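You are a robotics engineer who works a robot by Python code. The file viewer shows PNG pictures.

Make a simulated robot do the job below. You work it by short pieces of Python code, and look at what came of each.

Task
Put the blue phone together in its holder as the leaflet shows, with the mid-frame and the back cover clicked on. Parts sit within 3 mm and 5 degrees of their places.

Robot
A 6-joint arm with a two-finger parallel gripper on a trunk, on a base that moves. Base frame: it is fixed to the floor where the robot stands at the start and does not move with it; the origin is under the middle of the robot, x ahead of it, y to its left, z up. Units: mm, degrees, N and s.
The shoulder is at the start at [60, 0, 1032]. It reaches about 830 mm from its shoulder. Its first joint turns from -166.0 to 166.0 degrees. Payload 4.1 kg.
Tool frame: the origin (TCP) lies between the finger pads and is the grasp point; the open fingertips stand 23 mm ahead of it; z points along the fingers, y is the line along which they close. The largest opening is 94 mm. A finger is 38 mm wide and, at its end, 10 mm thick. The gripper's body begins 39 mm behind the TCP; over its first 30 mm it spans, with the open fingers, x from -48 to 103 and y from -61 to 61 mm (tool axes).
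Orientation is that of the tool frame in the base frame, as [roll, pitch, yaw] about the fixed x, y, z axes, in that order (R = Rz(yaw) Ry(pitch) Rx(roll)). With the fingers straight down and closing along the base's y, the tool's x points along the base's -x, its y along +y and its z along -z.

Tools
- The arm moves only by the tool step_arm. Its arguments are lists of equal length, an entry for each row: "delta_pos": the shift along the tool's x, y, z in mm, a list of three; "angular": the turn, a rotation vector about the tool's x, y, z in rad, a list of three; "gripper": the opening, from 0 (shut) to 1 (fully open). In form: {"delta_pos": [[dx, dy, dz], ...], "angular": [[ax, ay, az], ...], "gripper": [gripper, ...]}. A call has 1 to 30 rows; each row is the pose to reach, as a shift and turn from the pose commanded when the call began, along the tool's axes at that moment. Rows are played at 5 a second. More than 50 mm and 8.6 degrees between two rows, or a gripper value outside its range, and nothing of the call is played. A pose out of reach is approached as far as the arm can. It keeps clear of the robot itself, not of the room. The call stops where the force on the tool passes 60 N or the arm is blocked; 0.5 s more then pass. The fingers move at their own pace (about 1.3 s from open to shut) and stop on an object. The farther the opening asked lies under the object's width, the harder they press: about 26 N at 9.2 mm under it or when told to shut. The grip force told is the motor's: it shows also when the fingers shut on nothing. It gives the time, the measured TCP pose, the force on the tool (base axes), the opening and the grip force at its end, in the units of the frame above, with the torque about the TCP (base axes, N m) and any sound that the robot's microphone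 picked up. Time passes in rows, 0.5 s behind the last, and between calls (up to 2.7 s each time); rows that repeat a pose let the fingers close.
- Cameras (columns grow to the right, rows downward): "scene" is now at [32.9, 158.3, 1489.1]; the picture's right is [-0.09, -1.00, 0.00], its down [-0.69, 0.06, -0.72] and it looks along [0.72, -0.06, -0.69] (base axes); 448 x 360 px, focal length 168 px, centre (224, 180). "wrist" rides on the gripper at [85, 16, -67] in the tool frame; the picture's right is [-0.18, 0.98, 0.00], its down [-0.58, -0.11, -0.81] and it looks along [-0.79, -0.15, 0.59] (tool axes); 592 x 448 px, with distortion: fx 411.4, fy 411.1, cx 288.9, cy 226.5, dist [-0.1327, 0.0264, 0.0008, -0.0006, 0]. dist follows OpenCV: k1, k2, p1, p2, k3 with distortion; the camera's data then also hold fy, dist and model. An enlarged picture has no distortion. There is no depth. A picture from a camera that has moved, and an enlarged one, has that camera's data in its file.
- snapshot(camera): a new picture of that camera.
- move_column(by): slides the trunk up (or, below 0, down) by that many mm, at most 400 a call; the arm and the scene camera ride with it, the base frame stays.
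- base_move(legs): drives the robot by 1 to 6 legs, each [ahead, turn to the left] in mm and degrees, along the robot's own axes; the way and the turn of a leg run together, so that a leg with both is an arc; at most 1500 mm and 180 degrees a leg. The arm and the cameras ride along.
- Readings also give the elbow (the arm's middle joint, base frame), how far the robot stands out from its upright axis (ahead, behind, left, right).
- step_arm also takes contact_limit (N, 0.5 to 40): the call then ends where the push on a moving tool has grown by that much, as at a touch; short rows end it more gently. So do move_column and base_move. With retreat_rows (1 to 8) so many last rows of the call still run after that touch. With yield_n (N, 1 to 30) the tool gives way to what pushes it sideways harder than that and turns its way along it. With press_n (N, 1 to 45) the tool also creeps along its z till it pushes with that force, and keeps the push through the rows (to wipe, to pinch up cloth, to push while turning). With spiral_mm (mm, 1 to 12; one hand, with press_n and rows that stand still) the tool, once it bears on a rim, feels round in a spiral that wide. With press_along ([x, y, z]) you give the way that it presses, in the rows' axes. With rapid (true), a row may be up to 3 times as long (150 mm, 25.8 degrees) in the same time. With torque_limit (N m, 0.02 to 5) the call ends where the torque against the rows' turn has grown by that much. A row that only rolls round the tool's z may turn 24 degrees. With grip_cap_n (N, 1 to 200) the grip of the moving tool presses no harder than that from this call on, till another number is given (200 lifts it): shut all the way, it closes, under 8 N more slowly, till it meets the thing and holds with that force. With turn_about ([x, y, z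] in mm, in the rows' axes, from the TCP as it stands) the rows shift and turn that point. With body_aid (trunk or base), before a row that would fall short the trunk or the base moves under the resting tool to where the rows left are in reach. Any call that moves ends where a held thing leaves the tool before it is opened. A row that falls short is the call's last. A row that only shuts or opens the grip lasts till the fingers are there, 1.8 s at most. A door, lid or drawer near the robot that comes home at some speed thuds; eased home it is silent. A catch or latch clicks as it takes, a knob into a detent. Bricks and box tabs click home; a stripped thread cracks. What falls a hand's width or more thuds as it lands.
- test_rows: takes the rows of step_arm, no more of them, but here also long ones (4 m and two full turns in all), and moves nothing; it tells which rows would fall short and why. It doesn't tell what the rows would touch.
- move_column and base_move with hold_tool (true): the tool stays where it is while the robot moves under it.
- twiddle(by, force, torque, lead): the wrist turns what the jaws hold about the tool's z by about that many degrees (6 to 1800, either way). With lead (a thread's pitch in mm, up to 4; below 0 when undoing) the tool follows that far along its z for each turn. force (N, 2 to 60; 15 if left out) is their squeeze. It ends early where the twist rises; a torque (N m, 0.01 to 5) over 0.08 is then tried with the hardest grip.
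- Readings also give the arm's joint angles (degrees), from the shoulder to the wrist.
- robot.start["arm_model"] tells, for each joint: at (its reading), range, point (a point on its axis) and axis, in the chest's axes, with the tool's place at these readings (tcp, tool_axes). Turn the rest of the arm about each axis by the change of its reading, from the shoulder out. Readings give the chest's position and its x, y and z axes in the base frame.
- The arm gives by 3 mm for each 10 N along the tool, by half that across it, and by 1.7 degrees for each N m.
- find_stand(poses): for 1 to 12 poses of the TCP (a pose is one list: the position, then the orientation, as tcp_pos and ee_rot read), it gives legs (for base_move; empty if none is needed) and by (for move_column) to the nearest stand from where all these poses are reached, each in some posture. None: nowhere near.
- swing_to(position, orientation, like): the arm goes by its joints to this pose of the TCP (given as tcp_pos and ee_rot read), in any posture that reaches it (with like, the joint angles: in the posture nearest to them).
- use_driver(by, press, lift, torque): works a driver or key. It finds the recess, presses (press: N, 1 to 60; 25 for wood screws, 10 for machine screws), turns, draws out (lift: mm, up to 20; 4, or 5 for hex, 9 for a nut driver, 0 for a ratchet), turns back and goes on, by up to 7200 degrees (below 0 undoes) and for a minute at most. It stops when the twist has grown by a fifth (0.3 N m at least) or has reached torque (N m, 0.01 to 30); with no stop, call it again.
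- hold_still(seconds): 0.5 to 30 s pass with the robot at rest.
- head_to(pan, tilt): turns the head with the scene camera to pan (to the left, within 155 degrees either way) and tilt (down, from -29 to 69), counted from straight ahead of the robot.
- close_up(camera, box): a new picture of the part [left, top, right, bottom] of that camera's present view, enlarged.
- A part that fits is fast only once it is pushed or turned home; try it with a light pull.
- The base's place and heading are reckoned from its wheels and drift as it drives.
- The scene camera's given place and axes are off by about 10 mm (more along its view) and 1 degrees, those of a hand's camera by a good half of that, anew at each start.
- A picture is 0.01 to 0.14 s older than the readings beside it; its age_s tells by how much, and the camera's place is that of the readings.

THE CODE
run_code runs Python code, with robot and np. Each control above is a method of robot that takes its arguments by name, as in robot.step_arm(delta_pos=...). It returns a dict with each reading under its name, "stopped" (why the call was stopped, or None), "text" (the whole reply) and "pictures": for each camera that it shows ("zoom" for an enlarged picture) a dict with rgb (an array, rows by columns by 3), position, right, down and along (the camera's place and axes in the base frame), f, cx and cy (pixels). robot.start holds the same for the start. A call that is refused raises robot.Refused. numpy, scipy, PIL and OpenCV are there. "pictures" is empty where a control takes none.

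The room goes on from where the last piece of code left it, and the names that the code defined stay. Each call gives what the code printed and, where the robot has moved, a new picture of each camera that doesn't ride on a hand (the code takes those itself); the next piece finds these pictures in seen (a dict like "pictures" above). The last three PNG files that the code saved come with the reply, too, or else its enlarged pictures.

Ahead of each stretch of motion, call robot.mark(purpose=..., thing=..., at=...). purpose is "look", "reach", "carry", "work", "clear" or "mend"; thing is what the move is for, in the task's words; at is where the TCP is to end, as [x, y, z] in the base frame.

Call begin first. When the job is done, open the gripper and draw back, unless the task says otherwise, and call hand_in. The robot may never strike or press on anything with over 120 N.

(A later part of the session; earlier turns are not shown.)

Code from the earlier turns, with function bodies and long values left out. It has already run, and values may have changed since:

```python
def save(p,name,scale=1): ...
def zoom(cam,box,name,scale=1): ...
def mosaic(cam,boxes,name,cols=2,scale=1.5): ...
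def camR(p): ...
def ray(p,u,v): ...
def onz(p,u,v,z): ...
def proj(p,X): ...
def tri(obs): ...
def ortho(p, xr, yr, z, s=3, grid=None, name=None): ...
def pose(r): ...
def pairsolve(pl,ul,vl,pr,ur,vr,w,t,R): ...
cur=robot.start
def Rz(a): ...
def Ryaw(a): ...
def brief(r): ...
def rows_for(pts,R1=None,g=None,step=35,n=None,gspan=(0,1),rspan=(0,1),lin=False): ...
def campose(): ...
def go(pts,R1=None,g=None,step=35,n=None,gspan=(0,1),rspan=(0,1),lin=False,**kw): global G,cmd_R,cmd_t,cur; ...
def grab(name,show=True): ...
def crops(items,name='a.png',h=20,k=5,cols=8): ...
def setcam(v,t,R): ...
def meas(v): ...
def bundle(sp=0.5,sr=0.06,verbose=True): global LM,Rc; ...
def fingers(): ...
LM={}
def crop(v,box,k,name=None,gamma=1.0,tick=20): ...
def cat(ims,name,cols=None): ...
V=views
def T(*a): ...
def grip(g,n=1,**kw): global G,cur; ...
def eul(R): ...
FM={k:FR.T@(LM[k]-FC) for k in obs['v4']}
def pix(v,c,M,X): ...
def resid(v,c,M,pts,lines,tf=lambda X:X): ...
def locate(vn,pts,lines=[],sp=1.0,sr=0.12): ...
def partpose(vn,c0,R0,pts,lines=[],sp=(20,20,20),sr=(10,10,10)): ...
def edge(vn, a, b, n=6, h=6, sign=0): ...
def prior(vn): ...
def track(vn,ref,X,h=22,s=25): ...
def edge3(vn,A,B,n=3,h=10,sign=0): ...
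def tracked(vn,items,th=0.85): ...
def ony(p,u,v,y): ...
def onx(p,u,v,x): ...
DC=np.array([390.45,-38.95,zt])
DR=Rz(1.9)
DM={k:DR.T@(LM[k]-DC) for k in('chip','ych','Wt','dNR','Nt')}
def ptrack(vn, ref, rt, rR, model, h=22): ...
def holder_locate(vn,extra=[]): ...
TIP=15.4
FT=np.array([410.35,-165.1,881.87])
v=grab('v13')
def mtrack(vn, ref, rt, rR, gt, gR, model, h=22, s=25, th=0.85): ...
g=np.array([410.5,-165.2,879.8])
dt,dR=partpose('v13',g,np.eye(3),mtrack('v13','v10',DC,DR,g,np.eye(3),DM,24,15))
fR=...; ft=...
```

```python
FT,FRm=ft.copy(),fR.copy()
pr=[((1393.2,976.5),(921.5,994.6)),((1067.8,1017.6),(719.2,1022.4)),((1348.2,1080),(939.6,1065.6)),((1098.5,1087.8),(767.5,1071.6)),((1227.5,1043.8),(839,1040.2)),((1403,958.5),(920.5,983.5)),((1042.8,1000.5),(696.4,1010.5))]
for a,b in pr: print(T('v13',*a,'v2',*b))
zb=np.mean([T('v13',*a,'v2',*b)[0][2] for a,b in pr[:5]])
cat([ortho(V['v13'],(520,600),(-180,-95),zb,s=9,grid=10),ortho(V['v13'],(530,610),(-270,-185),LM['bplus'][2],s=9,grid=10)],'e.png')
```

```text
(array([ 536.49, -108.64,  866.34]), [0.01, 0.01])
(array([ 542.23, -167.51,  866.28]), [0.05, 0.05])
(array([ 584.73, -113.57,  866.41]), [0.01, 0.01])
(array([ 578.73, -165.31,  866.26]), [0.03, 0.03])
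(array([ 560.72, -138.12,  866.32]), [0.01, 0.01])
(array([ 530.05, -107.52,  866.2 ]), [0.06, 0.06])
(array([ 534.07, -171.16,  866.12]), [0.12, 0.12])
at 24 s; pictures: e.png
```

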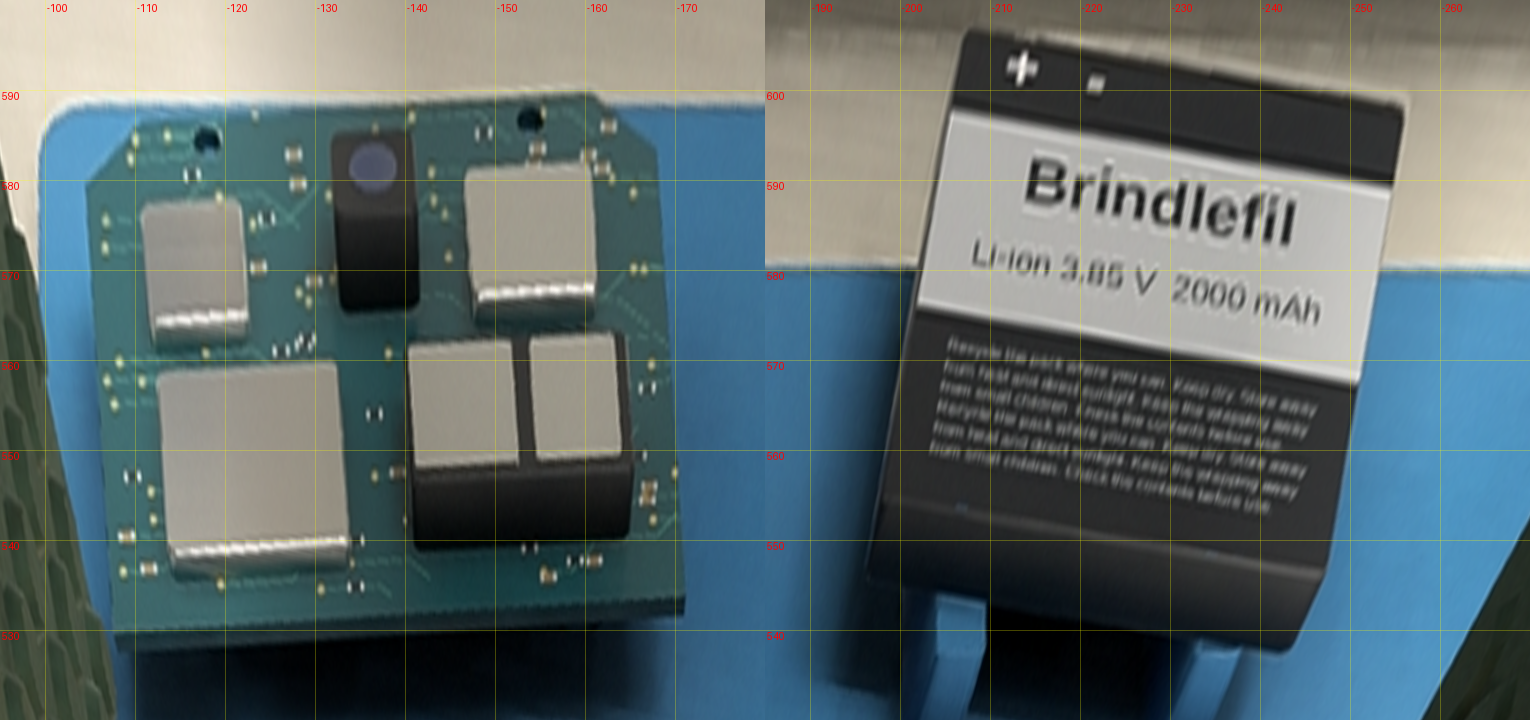

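```python
for i,(a,b) in enumerate(pr[:5]): LM['b%d'%i]=onz(V['v13'],*a,zb)
robot.mark(purpose='reach',thing='board',at=[559,-137.7,879.5])
go([[412,-164.2,909],[450,-158,915],[540,-141,906],[558.8,-137.7,888]],Ryaw(3.8),rspan=(0.15,0.9))
go([[558.8,-137.7,879.2]],n=3,lin=True,contact_limit=4)
v=grab('v14');prior('v14')
```

```text
t 25.9 tcp [556.1, -137.7, 888.6] rot [179.7, -0.3, -176.3] F [-0.3, -0.3, -0.5] T [-0.03, 0.01, 0.0] w 77.2 gf 0.1 stop None
   ["joints allow a turn about the tool's z of: [190.0, -150.0]"]
   cmd [ 558.8 -137.7  888. ] cam-based [ 559.27 -138.13  887.1 ]
t 26.9 tcp [556.4, -137.8, 879.2] rot [179.7, -0.3, -176.3] F [0.1, 0.3, 0.3] T [-0.01, -0.01, 0.01] w 77.2 gf 0.0 stop None
   ["joints allow a turn about the tool's z of: [190.0, -150.0]"]
   cmd [ 558.8 -137.7  879.2] cam-based [ 558.87 -138.23  878.4 ]
at 27 s; pictures: scene, v14.png
```

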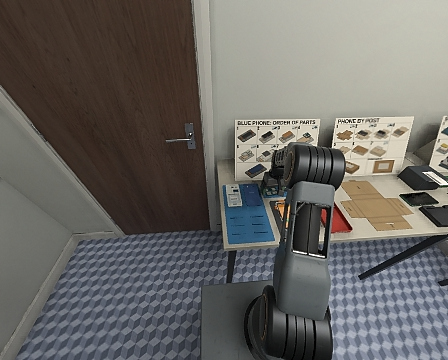

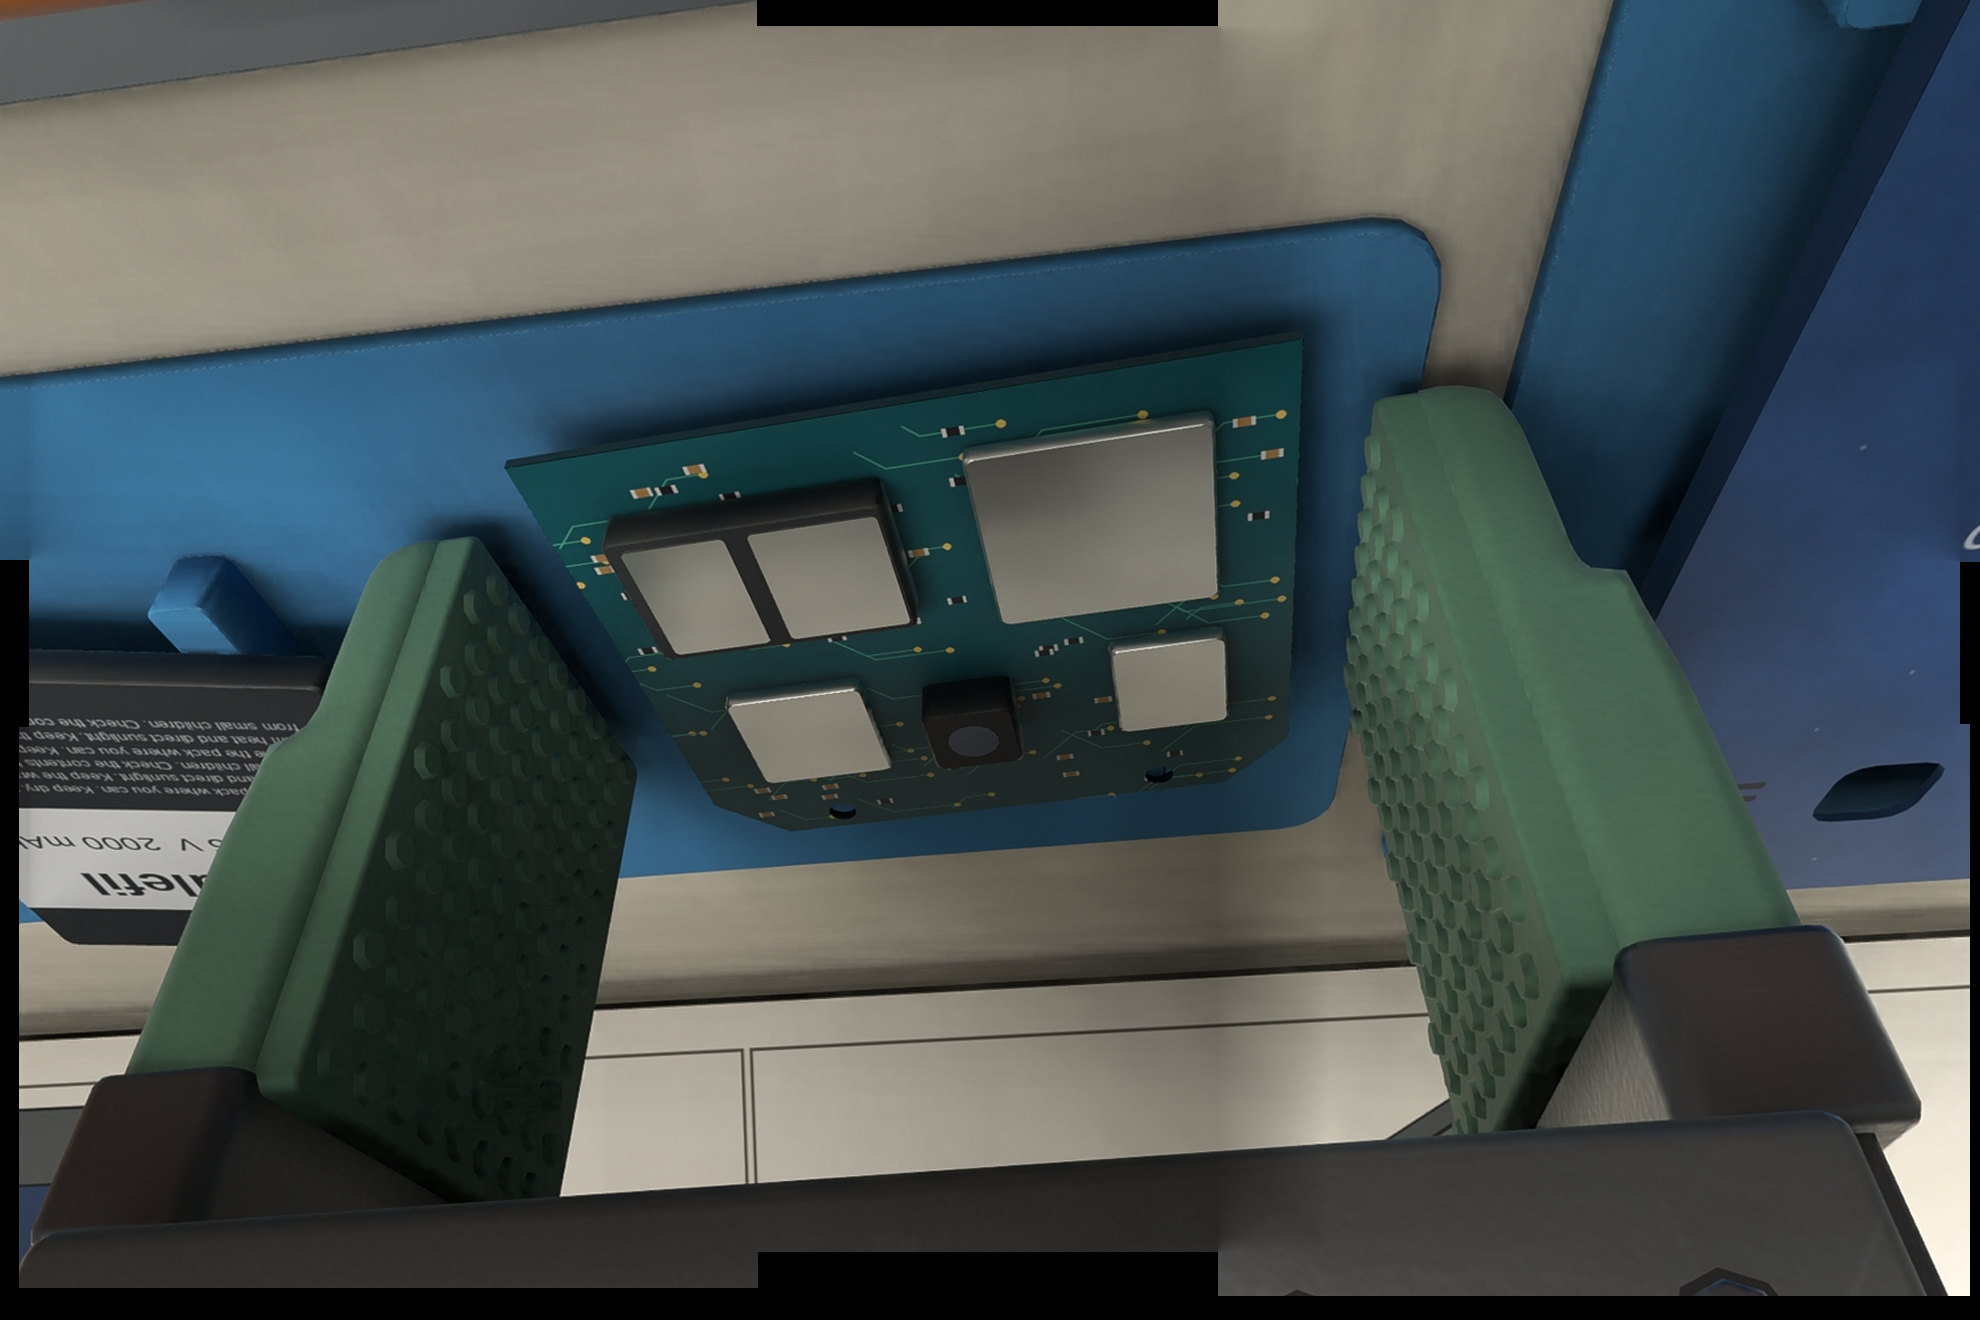

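```python
bp=dict(b0=(1281,414),b1=(585.5,540.5),b2=(1199.5,775),b3=(726,779.5),b4=(950,650),lens=(974,741))
t,R=locate('v14',[(LM[k],uv) for k,uv in bp.items()])
print('tip z',t[2]-TIP,'board top',zb)
v=V['v14']
print([onz(v,*uv,zb) for uv in[(1303,340),(506,468),(1159,775),(843,811.5),(1288,738),(715,804)]])
ortho(v,(522,597),(-178,-98),zb,s=14,grid=10,name='e.png')
```

```text
v14 true [ 557.93 -138.4   878.03] [0.26 0.22 3.71] minus cmd [-0.87 -0.7  -1.17] sd [0.1  0.04 0.1  0.09 0.09 0.07] 
  res [ 0.19  0.16  0.28 -0.16  0.28 -0.54 -0.15  0.46  0.17  0.18 -0.91 -0.2 ]
tip z 862.6259853759884 board top 866.3223633033597
[array([ 529.88, -107.57,  866.32]), array([ 533.71, -171.02,  866.32]), array([ 584.4 , -118.01,  866.32]), array([ 586.53, -153.83,  866.32]), array([ 579.53, -104.43,  866.32]), array([ 583.01, -167.79,  866.32])]
at 27 s; pictures: e.png
```

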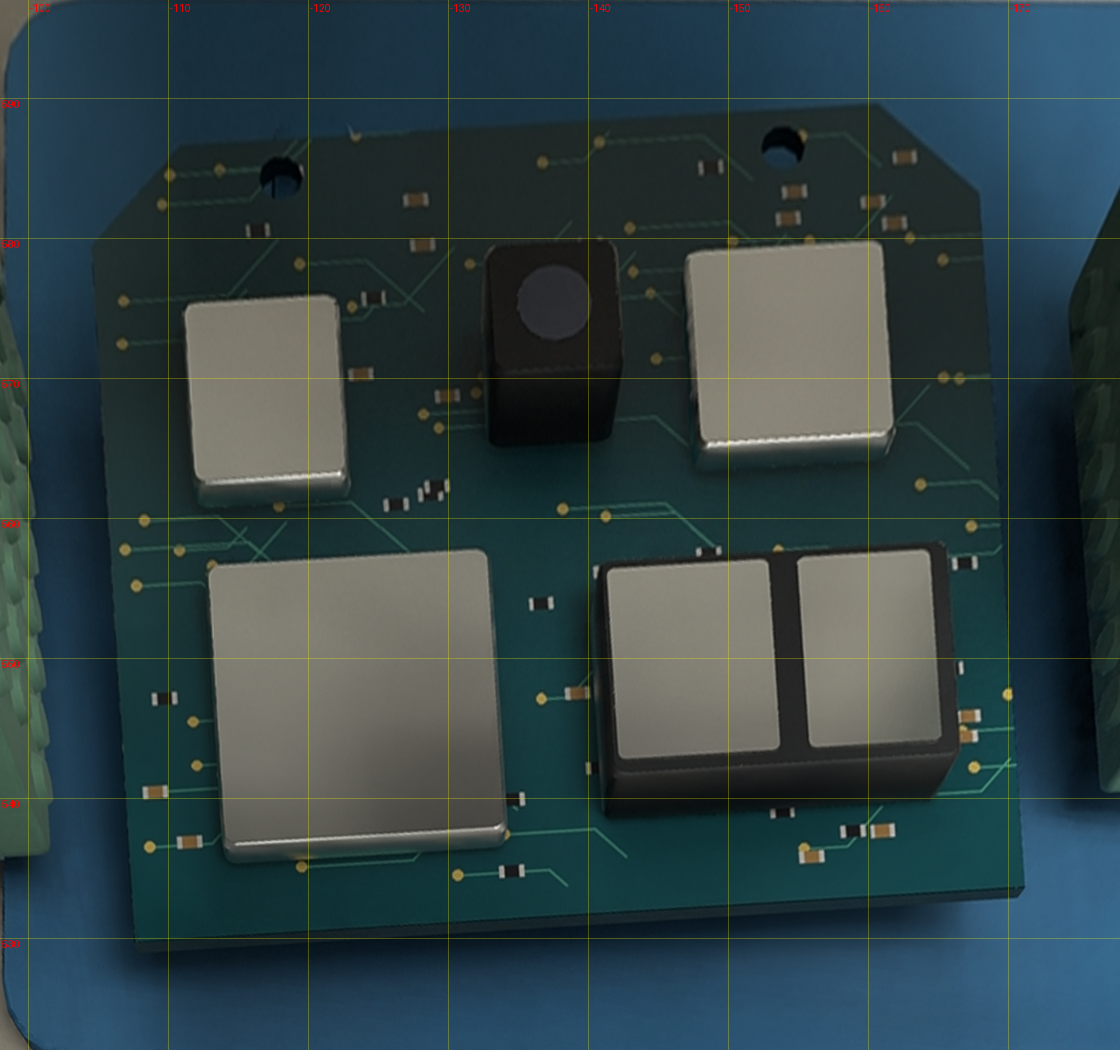

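```python
BR=Rz(3.5);BC=np.array([585.47,-135.92,zb])   # origin: midway between the holes, top face
BM={k:BR.T@(onz(V['v14'],*uv,zb)-BC) for k,uv in dict(a=(1258,420),b=(665,485),c=(1068,765),d=(772,803),e=(957,600),f=(1250,600),g=(975,428)).items()}
go([[559.0,-137.2,881.0]],g=70/94,n=2)
v=grab('v15',show=False);prior('v15')
t,R=locate('v15',tracked('v15',[('v14',BR@m+BC) for m in BM.values()]))
print('overlap',zb-(t[2]-TIP))
```

```text
t 27.7 tcp [558.9, -137.4, 880.2] rot [179.7, -0.3, -176.3] F [-0.5, 0.3, 1.0] T [0.03, -0.01, -0.01] w 70.3 gf 0.0 stop None
   ["joints allow a turn about the tool's z of: [190.0, -150.0]"]
   cmd [ 559.  -137.2  881. ] cam-based [ 559.87 -136.93  879.6 ]
v15 true [ 559.03 -137.16  879.82] [0.27 0.22 3.72] minus cmd [ 0.03  0.04 -1.18] sd [0.09 0.04 0.1  0.09 0.09 0.06] 
  res [ 0.07  0.06 -0.11  0.11 -0.03 -0.16  0.02  0.06  0.01 -0.08  0.02 -0.11  0.01  0.04]
overlap 1.906478565711609
at 28 s; pictures: scene, 230_zoom.png, 231_zoom.png, 232_zoom.png
```

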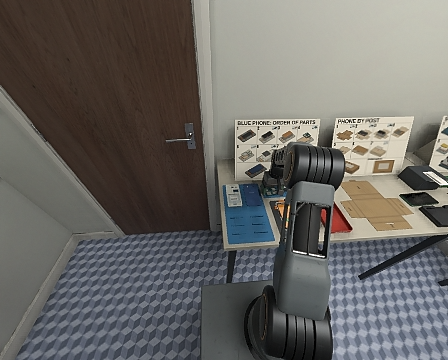

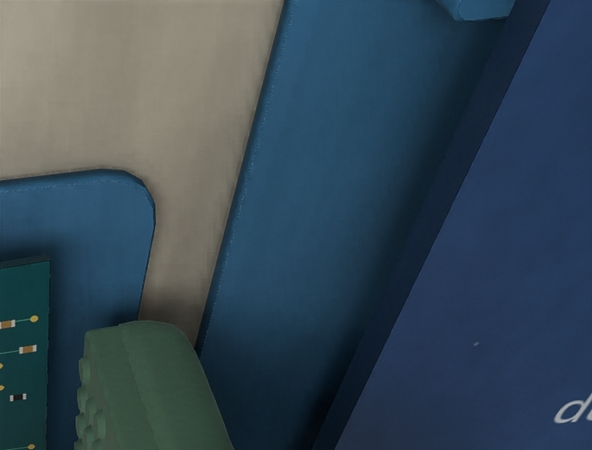

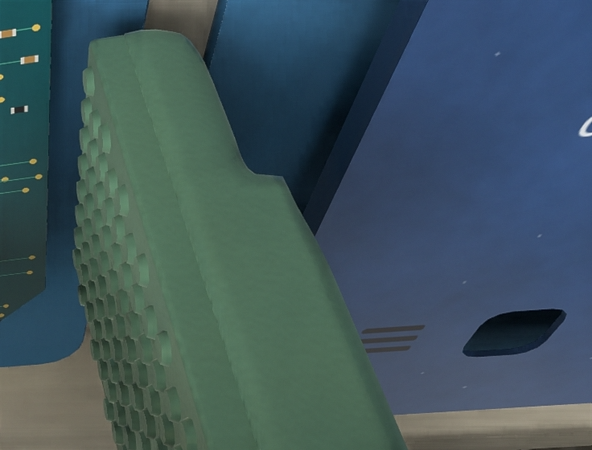

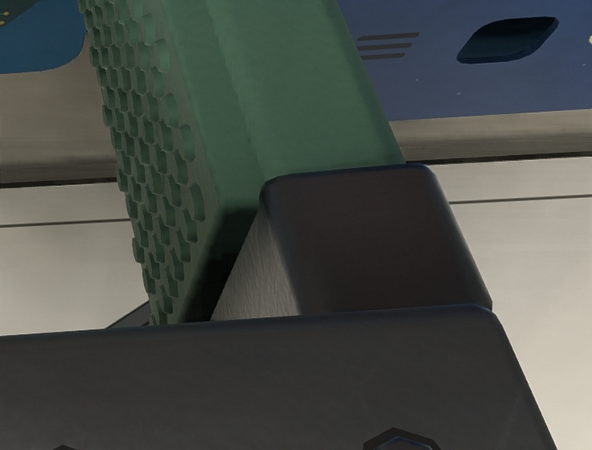

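```python
grip(0.0,grip_cap_n=10)
if 60<cur['grip_width']<65:
    robot.mark(purpose='carry',thing='board',at=[447.3,-164.4,897.8])
    go([[557.5,-137.5,897],[530,-144,910],[462,-161,910],[447.3,-164.4,902]],Ryaw(-0.1),step=30,rspan=(0.15,0.9))
v=grab('v16')
```

```text
t 28.5 tcp [558.9, -137.5, 880.3] rot [179.8, -0.3, -176.3] F [-0.8, 0.4, 0.6] T [0.0, 0.01, 0.0] w 63.2 gf 9.9 stop None
   ['mean force: [-0.11, -0.04, 0.06]', "joints allow a turn about the tool's z of: [190.0, -150.0]"]
t 30.4 tcp [446.6, -163.3, 901.4] rot [-179.7, 0.1, 179.9] F [-0.3, 0.7, 0.3] T [0.01, -0.02, -0.01] w 63.2 gf 9.9 stop None
   ["joints allow a turn about the tool's z of: [190.0, -150.0]"]
   cmd [ 447.3 -164.4  902. ] cam-based [ 447.57 -162.05  899.6 ]
at 30 s; pictures: scene, v16.png
```

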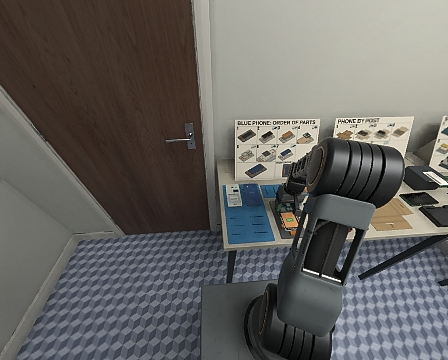

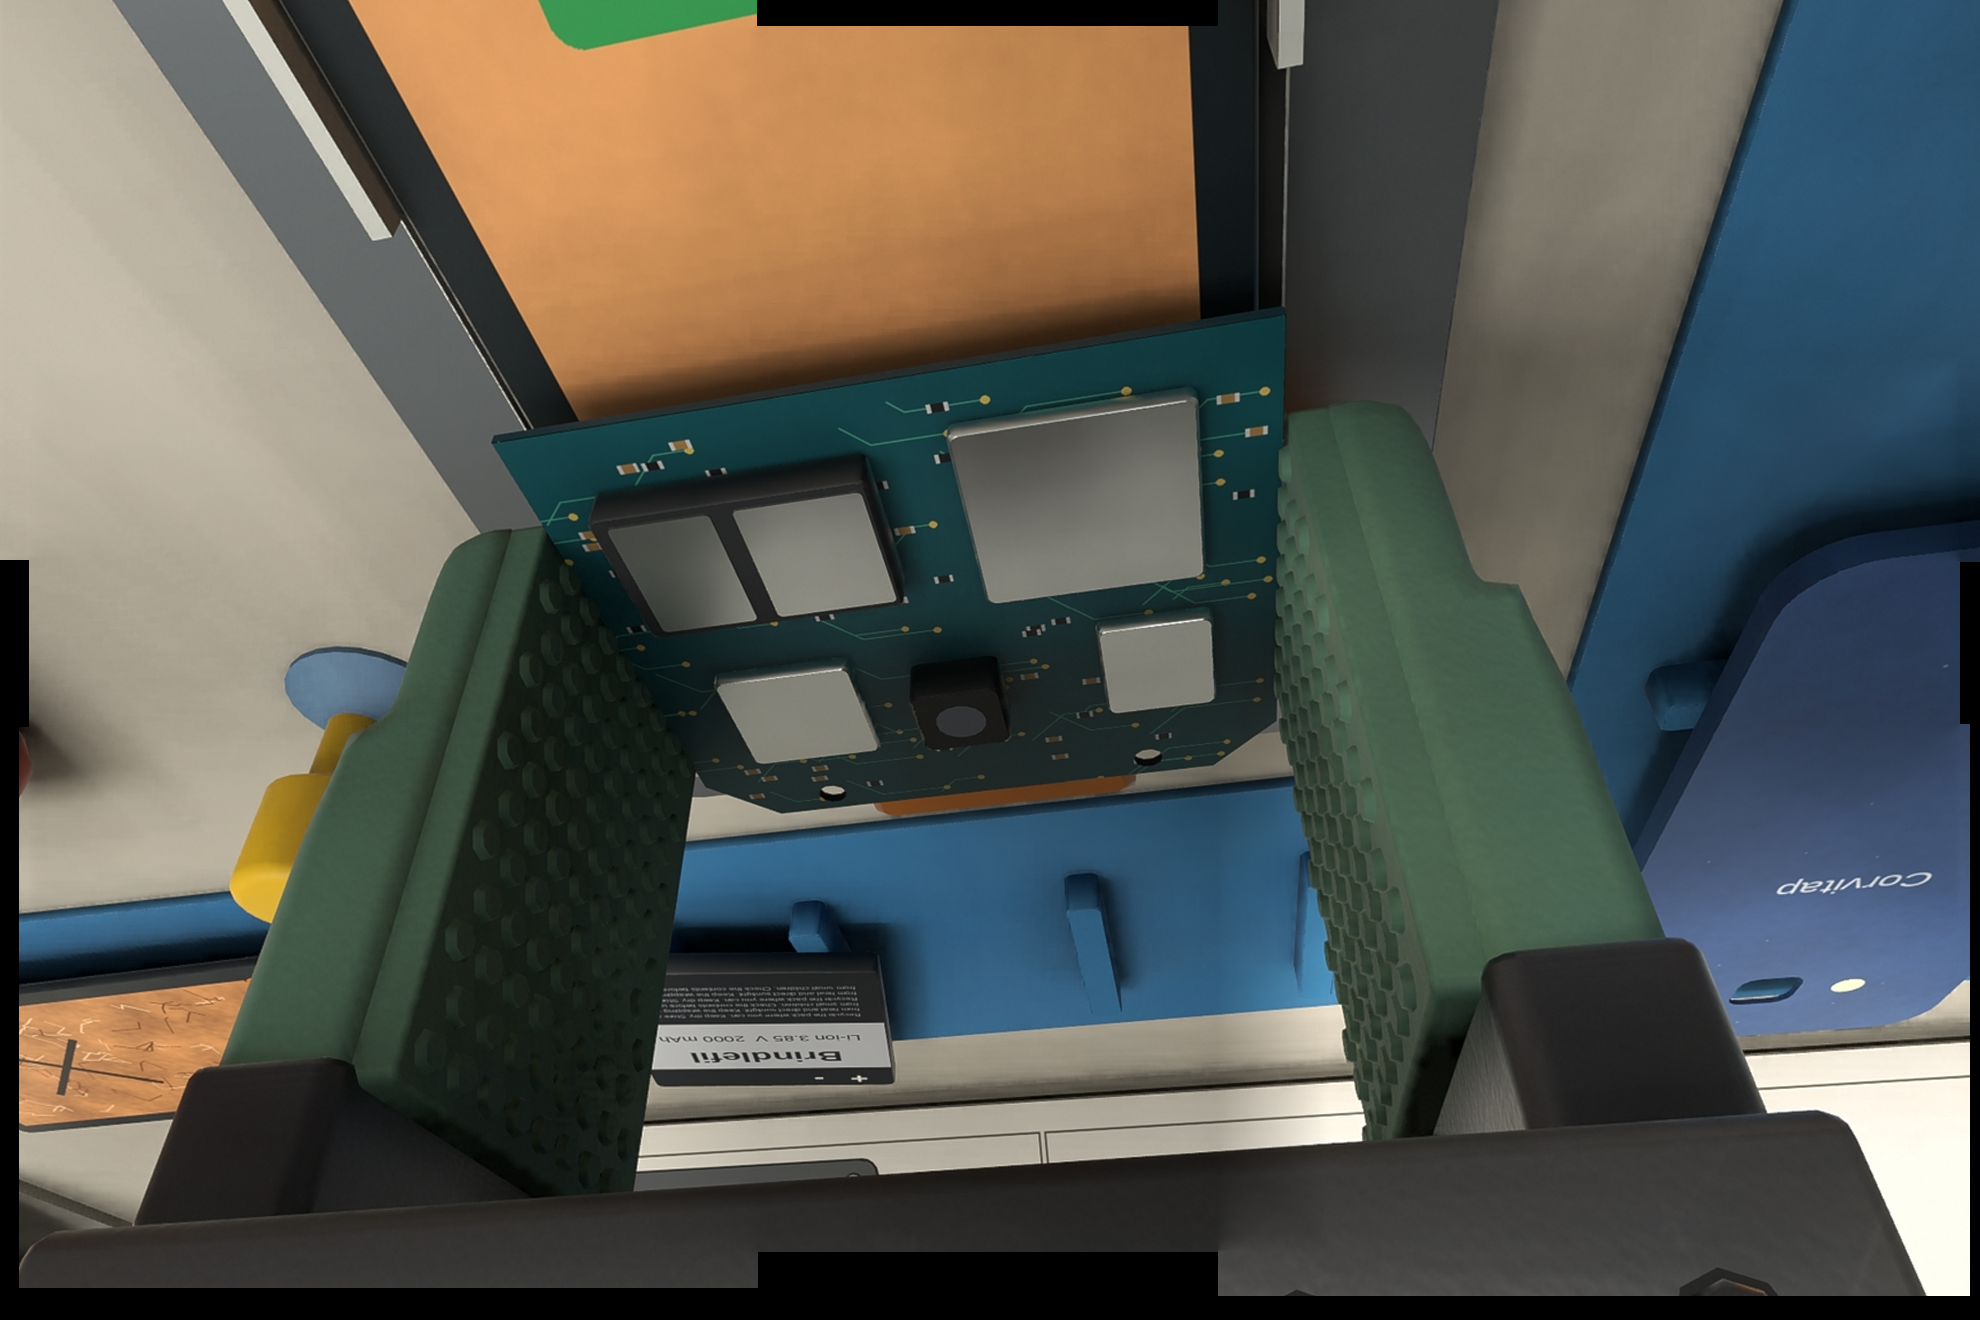

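```python
def FW(m): return FRm@np.array(m,float)+FT
def frame_locate(vn,ref=None,man=None):
    prior(vn)
    pts=tracked(vn,[('v6','bplus',10),('v2','flash')],0.8)
    if man: pts+=[(FW(FM[k]),uv) for k,uv in man.items()]
    if ref: pts+=tracked(vn,[(ref,FW(FM[k]),14) for k in('n0','n1','m0','m1')])
    import io,contextlib
    with contextlib.redirect_stdout(io.StringIO()): locate(vn,pts)
    x=V[vn]['et'][0]
    ln=[edge3(vn,[x-35,-113.15,865.3],[x-8,-113.2,865.3],3,5),edge3(vn,[x-50,-217.15,865.3],[x-8,-217.15,865.3],3,5)]
    return locate(vn,pts,ln)
man=dict(n1=(1278.5,68.5),n0=(1303,64),m1=(391.5,237),m0=(373,240))
crops([(V['v16'],k,*uv) for k,uv in man.items()],'h.png')
t,R=frame_locate('v16',man=man)
g=t+[26.5,-0.4,-13.5]
bt,bR=partpose('v16',g,np.eye(3),mtrack('v16','v14',BC,BR,g,np.eye(3),BM,24,15))
rel=R.T@(bt-t);relR=R.T@bR
print('pins',FW([63.5,0.05,0]),eul(FRm))
```

```text
v16 true [ 447.23 -163.9   900.71] [-0.24 -0.21 -0.12] minus cmd [-0.07  0.5  -1.29] sd [0.03 0.04 0.05 0.04 0.04 0.02] 
  res [ 1.26 -0.15  0.12  0.24  0.31 -0.48  0.04  1.47  0.27 -1.35  0.27 -0.35 -0.34  0.11 -0.43 -0.45 -0.53 -0.36]
  lost d 0.69
part [ 473.81 -164.33  887.48] [-0.12 -0.53 -0.23] rel to tcp [ 26.53  -0.31 -13.33] [ 0.12 -0.32 -0.12] sd [0.11 0.08 0.13 0.2  0.17 0.12] 
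  res [ 0.05  0.01  0.01  0.05  0.    0.07 -0.01 -0.16 -0.02 -0.   -0.03  0.03]
pins [ 473.79 -164.78  881.98] [-0.08 -0.07 -0.19]
at 30 s; pictures: h.png
```

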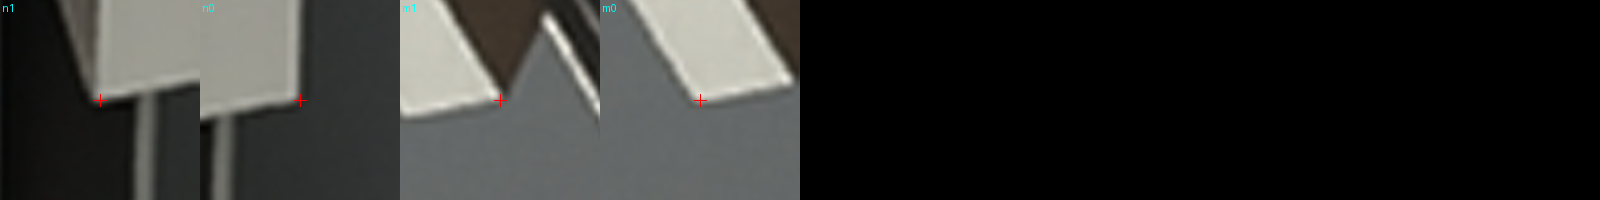

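```python
go([[447.3,-164.75,899.0]],n=3,lin=True,contact_limit=3)
v=grab('v17',show=False)
t,R=frame_locate('v17',ref='v16');print(t+R@rel,eul(R@relR))
crop('v17',(660,640,1320,860),2.6,'e.png',0.6)
```

```text
t 31.3 tcp [444.9, -165.3, 899.7] rot [-179.8, 0.1, 179.9] F [0.6, 0.3, -1.4] T [0.01, 0.0, -0.01] w 63.2 gf 8.6 stop None
   ["joints allow a turn about the tool's z of: [190.0, -150.0]"]
   cmd [ 447.3  -164.75  899.  ] cam-based [ 446.07 -164.75  898.3 ]
v17 true [ 446.65 -164.81  898.9 ] [-0.26 -0.17 -0.11] minus cmd [-0.65 -0.06 -0.1 ] sd [0.03 0.03 0.04 0.04 0.04 0.02] 
  res [ 1.18 -0.31 -0.52  0.6   0.14 -0.23  0.33  0.    0.1  -0.01  0.05 -0.06 -0.17  0.05 -0.49 -0.16 -0.19 -0.21]
[ 473.22 -165.23  885.66] [-0.13 -0.49 -0.22]
at 31 s; pictures: scene, e.png
```

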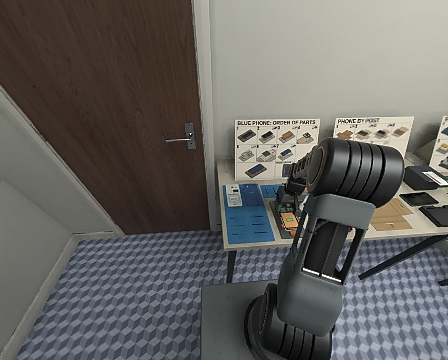

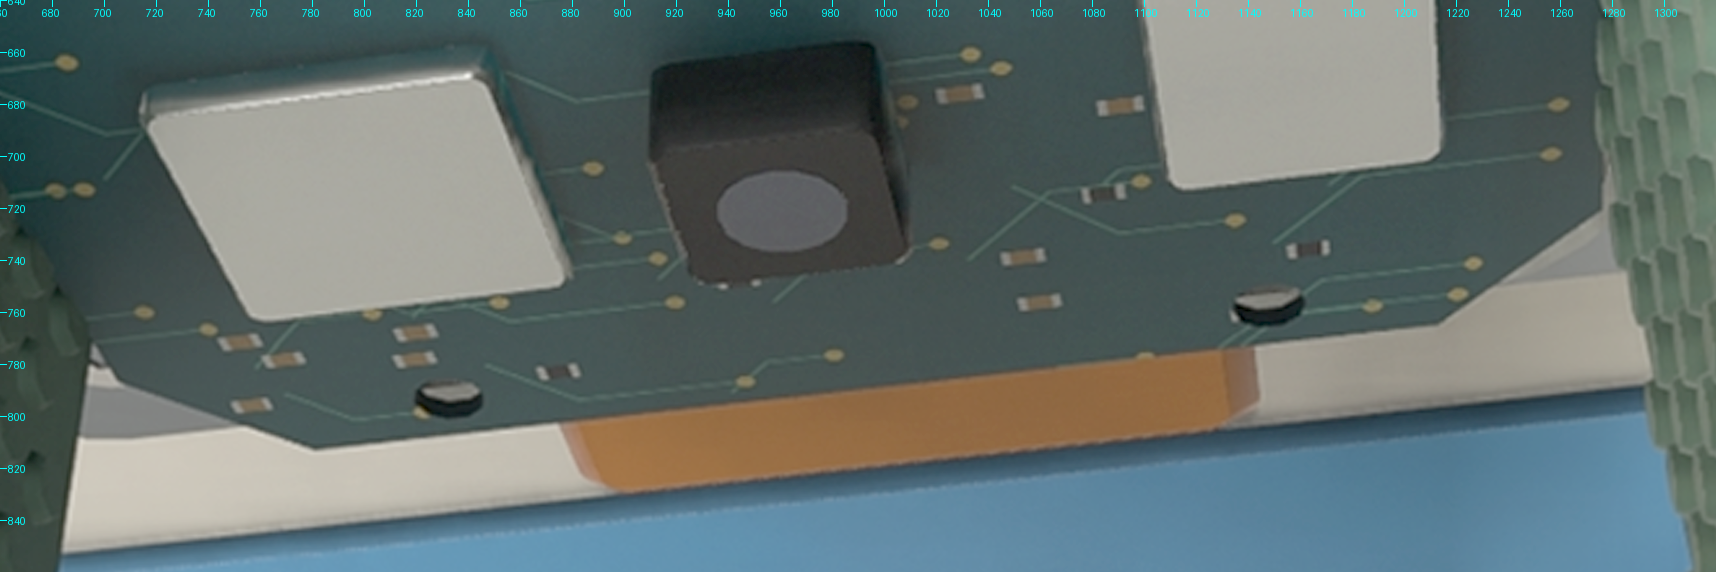

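```python
go([[447.8,-164.4,897.7]],n=2,lin=True,contact_limit=3)
v=grab('v18',show=False)
t,R=frame_locate('v18',ref='v16');print(t+R@rel,eul(R@relR))
crop('v18',(660,640,1320,860),2.6,'e.png',0.6)
```

```text
t 32.0 tcp [446.1, -164.0, 898.0] rot [-179.8, 0.1, 179.9] F [0.2, -0.1, 1.2] T [0.0, 0.01, 0.05] w 63.2 gf 9.5 stop None
   ["joints allow a turn about the tool's z of: [190.0, -150.0]"]
   cmd [ 447.8 -164.4  897.7] cam-based [ 448.37 -164.45  896.4 ]
v18 true [ 447.77 -163.99  897.39] [-0.22 -0.16 -0.09] minus cmd [-0.03  0.41 -0.31] sd [0.03 0.03 0.04 0.04 0.04 0.02] 
  res [ 1.59 -0.02 -0.04  0.07 -0.23  0.58  0.22  0.53  0.71 -1.26  0.21 -0.9   0.19 -0.07 -0.33 -0.61 -0.74 -0.62]
[ 474.34 -164.4   884.14] [-0.09 -0.48 -0.21]
at 32 s; pictures: scene, e.png
```

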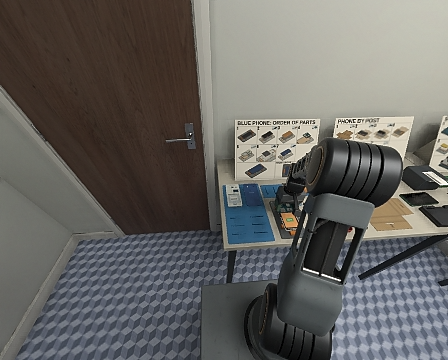

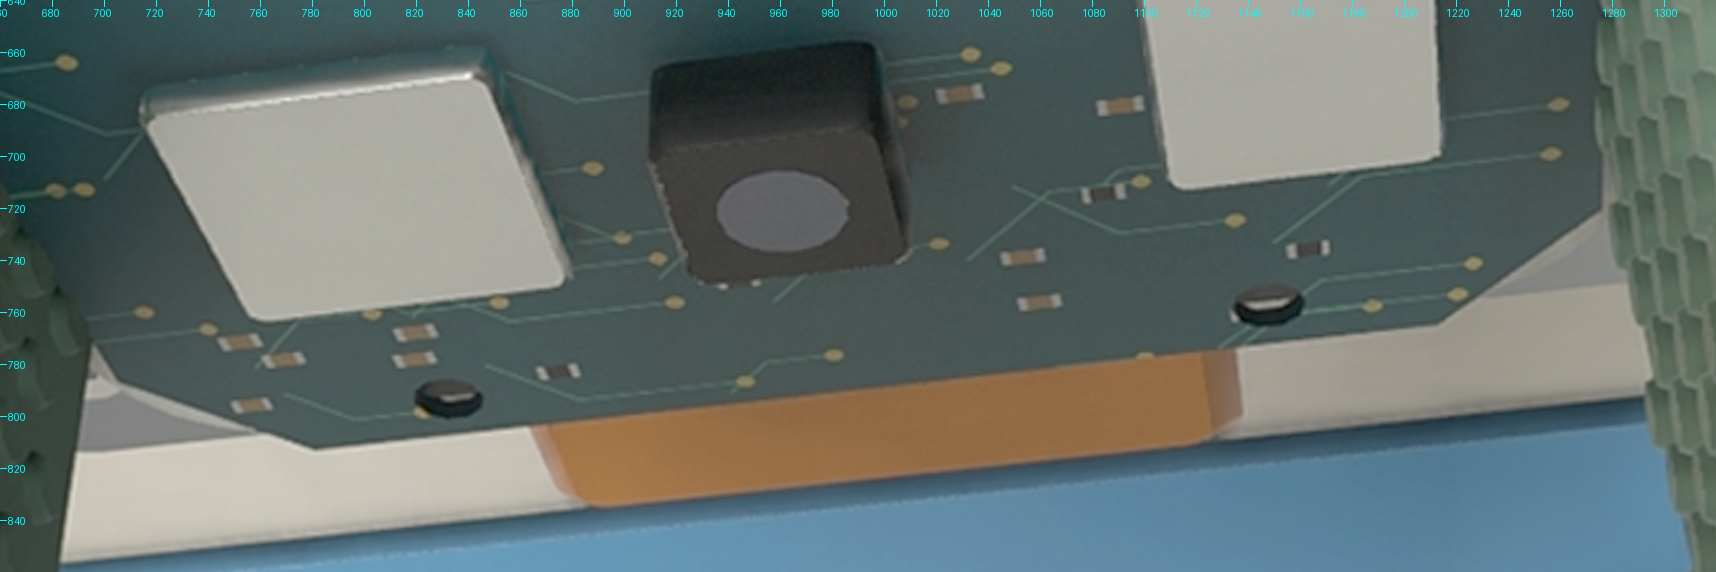

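```python
go([[447.5,-164.6,897.8]],n=1)
v=grab('v19',show=False)
t,R=frame_locate('v19',ref='v16');print(t+R@rel,eul(R@relR))
crop('v19',(660,640,1320,860),2.6,'e.png',0.6)
```

```text
t 32.5 tcp [445.9, -164.2, 897.9] rot [-179.8, 0.1, 179.9] F [-0.1, 0.1, -0.1] T [-0.02, 0.02, -0.01] w 63.2 gf 8.6 stop None
   ["joints allow a turn about the tool's z of: [190.0, -150.0]"]
   cmd [ 447.5 -164.6  897.8] cam-based [ 446.27 -165.05  896.7 ]
v19 true [ 447.26 -164.21  897.58] [-0.33 -0.13 -0.29] minus cmd [-0.24  0.39 -0.22] sd [0.03 0.03 0.04 0.04 0.04 0.02] 
  res [ 0.95 -1.01  1.55  0.25  0.38  0.72  0.51  0.75  1.7  -1.56  1.03 -1.71  3.62 -3.2  -3.01 -1.56 -1.05 -2.05]
[ 473.81 -164.73  884.31] [-0.2  -0.45 -0.4 ]
at 33 s; pictures: scene, e.png
```

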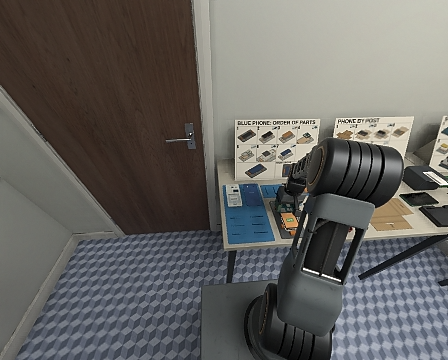

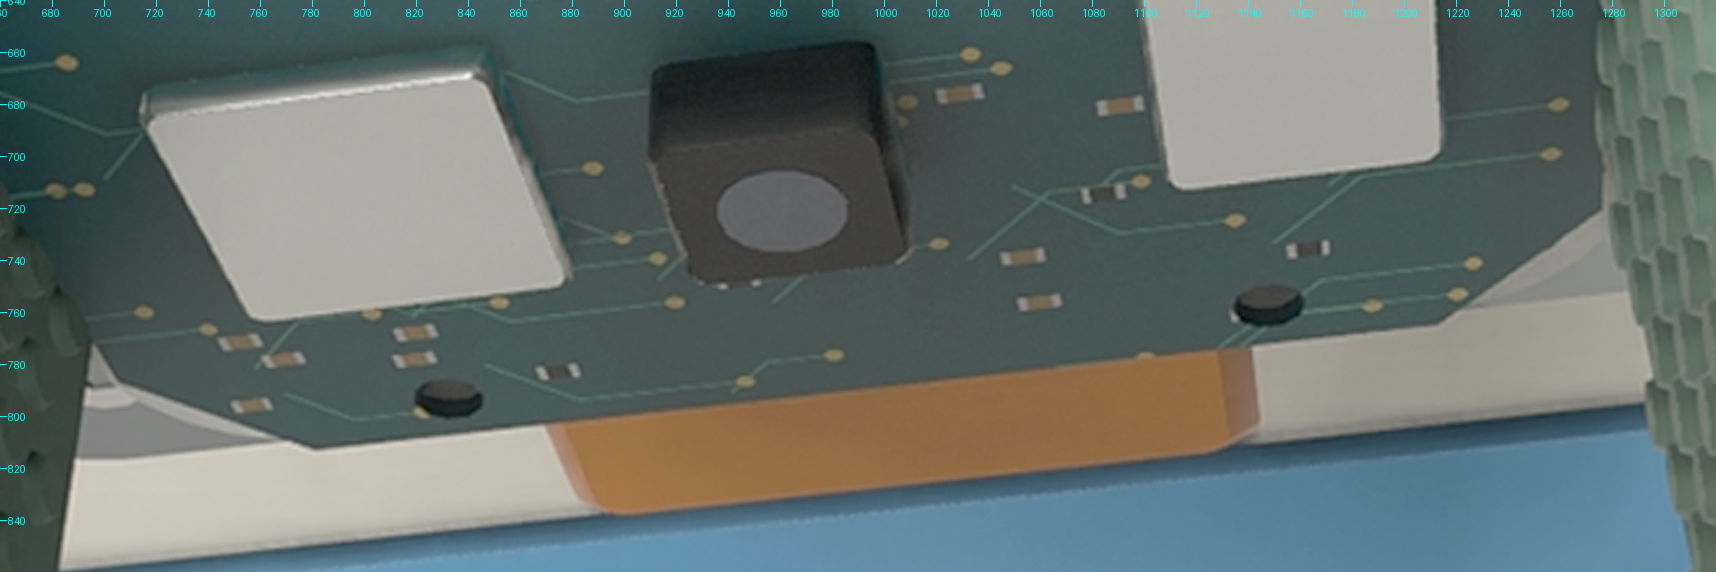

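```python
for vn in('v17','v18','v19'):
    v=V[vn];prior(vn)
    pts=tracked(vn,[('v16',FW(FM[k]),14) for k in('n0','n1','m0','m1')])
    dl=lambda x,y:dR@np.array([x,y,0.])+dt
    locate(vn,pts)
    ln=[edge3(vn,dl(-5,27.3),dl(15,27.3),3,6),edge3(vn,dl(-15,-27.3),dl(15,-27.3),3,6)]
    t,R=locate(vn,pts,ln);print('->',t+R@rel,eul(R@relR))
cat([ortho(V[vn],(460,485),(-205,-125),881.9,s=14,grid=5) for vn in('v18','v19')],'e.png',1)
```

```text
v17 true [ 446.64 -164.8   898.91] [-0.22 -0.16 -0.09] minus cmd [-0.66 -0.05 -0.09] sd [0.06 0.04 0.12 0.11 0.12 0.07] 
  res [-0.11 -0.15  0.09  0.08  0.03  0.06 -0.    0.01]
v17 true [ 446.57 -164.73  899.09] [-0.12 -0.21 -0.01] minus cmd [-0.73  0.02  0.09] sd [0.05 0.04 0.1  0.1  0.11 0.06] 
  res [-1.4   0.13 -1.11  0.34 -0.03 -0.3  -0.05 -0.34  0.22  0.12  3.27 -0.08 -0.25 -0.16]
-> [ 473.14 -165.08  885.86] [ 0.01 -0.52 -0.13]
v18 true [ 447.81 -164.03  897.28] [-0.19 -0.12 -0.16] minus cmd [ 0.01  0.37 -0.42] sd [0.05 0.04 0.12 0.11 0.12 0.07] 
  res [-0.18  0.12  0.24  0.11  0.23 -0.3  -0.28  0.03]
v18 true [ 447.89 -164.02  897.05] [-0.17  0.08 -0.16] minus cmd [ 0.09  0.38 -0.65] sd [0.05 0.04 0.1  0.1  0.11 0.06] 
  res [-0.22  0.19  0.18  0.18 -0.53  0.09 -1.02  0.42  1.37  1.68 -3.51 -0.37 -0.83  3.71]
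-> [ 474.4  -164.45  883.69] [-0.04 -0.24 -0.27]
v19 true [ 447.27 -164.24  897.52] [-0.12 -0.19 -0.29] minus cmd [-0.23  0.36 -0.28] sd [0.05 0.04 0.12 0.11 0.12 0.07] 
  res [-0.03  0.16  0.11  0.23  0.27 -0.11 -0.35 -0.32]
v19 true [ 447.2  -164.21  897.72] [-0.17 -0.33 -0.33] minus cmd [-0.3   0.39 -0.08] sd [0.05 0.04 0.1  0.1  0.11 0.06] 
  res [-1.1   0.03 -0.94  0.12  0.57 -0.18 -0.09 -0.38  1.1   0.99  0.63  0.66  0.5  -2.66]
-> [ 473.8  -164.71  884.55] [-0.05 -0.65 -0.45]
at 33 s; pictures: e.png
```

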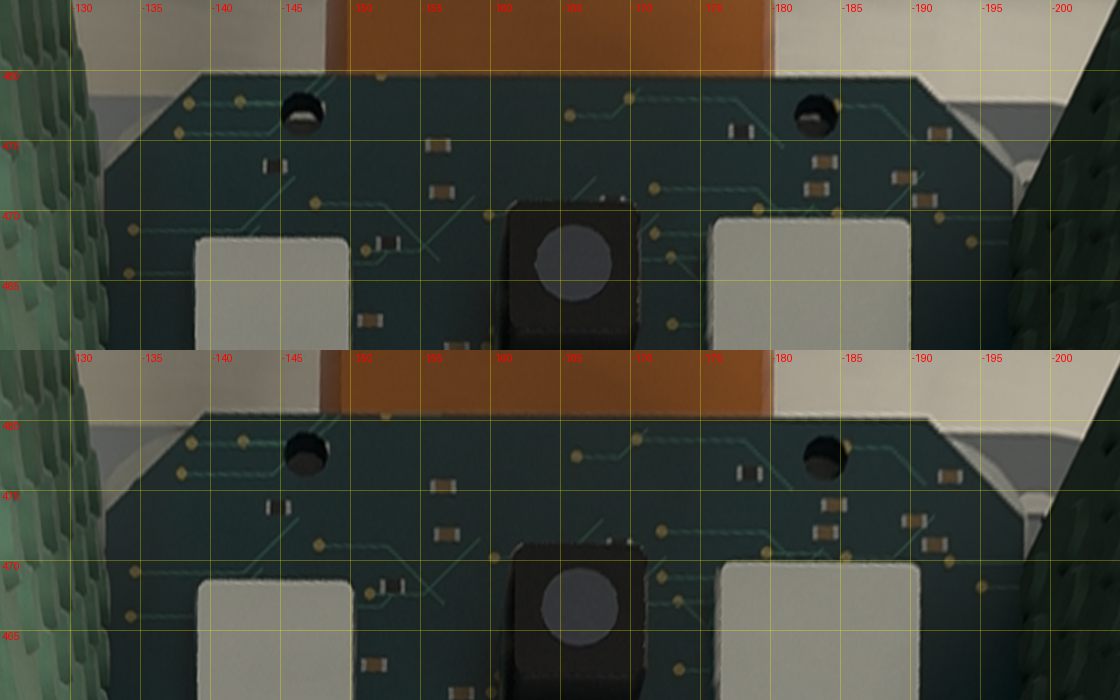

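```python
robot.mark(purpose='clear',thing='board',at=[447.5,-164.6,908])
grip(82/94)
v=grab('v20')
t,R=frame_locate('v20',ref='v16')
g=np.array([473.8,-164.75,879.9])
bt,bR=partpose('v20',g,np.eye(3),mtrack('v20','v14',BC,BR,g,np.eye(3),BM,24,18,0.75))
```

```text
t 33.3 tcp [445.8, -164.2, 897.8] rot [-179.8, 0.1, 179.9] F [-0.5, 0.1, 0.1] T [-0.02, -0.02, 0.03] w 82.1 gf 0.0 stop None
   ['mean force: [-0.01, 0.15, 0.16]', "joints allow a turn about the tool's z of: [190.0, -150.0]"]
  lost v2 flash 0.0
v20 true [ 447.1  -164.69  897.32] [-0.34 -0.11 -0.25] minus cmd [-0.4  -0.09 -0.48] sd [0.03 0.04 0.05 0.05 0.05 0.03] 
  res [ 1.94 -0.15  0.58  0.78  1.09  0.93  0.45 -1.43 -0.   -1.1  -1.13 -0.45 -0.26 -0.85 -0.58 -0.55]
part [ 474.5  -164.99  879.85] [-0.13 -0.02  0.41] rel to tcp [ 27.36  -0.08 -17.52] [0.21 0.09 0.66] sd [0.11 0.06 0.11 0.16 0.14 0.09] 
  res [-0.08  0.16 -0.07 -0.14 -0.16 -0.11  0.1   0.26  0.01 -0.3   0.21 -0.05  0.01  0.17]
at 33 s; pictures: scene, v20.png
```

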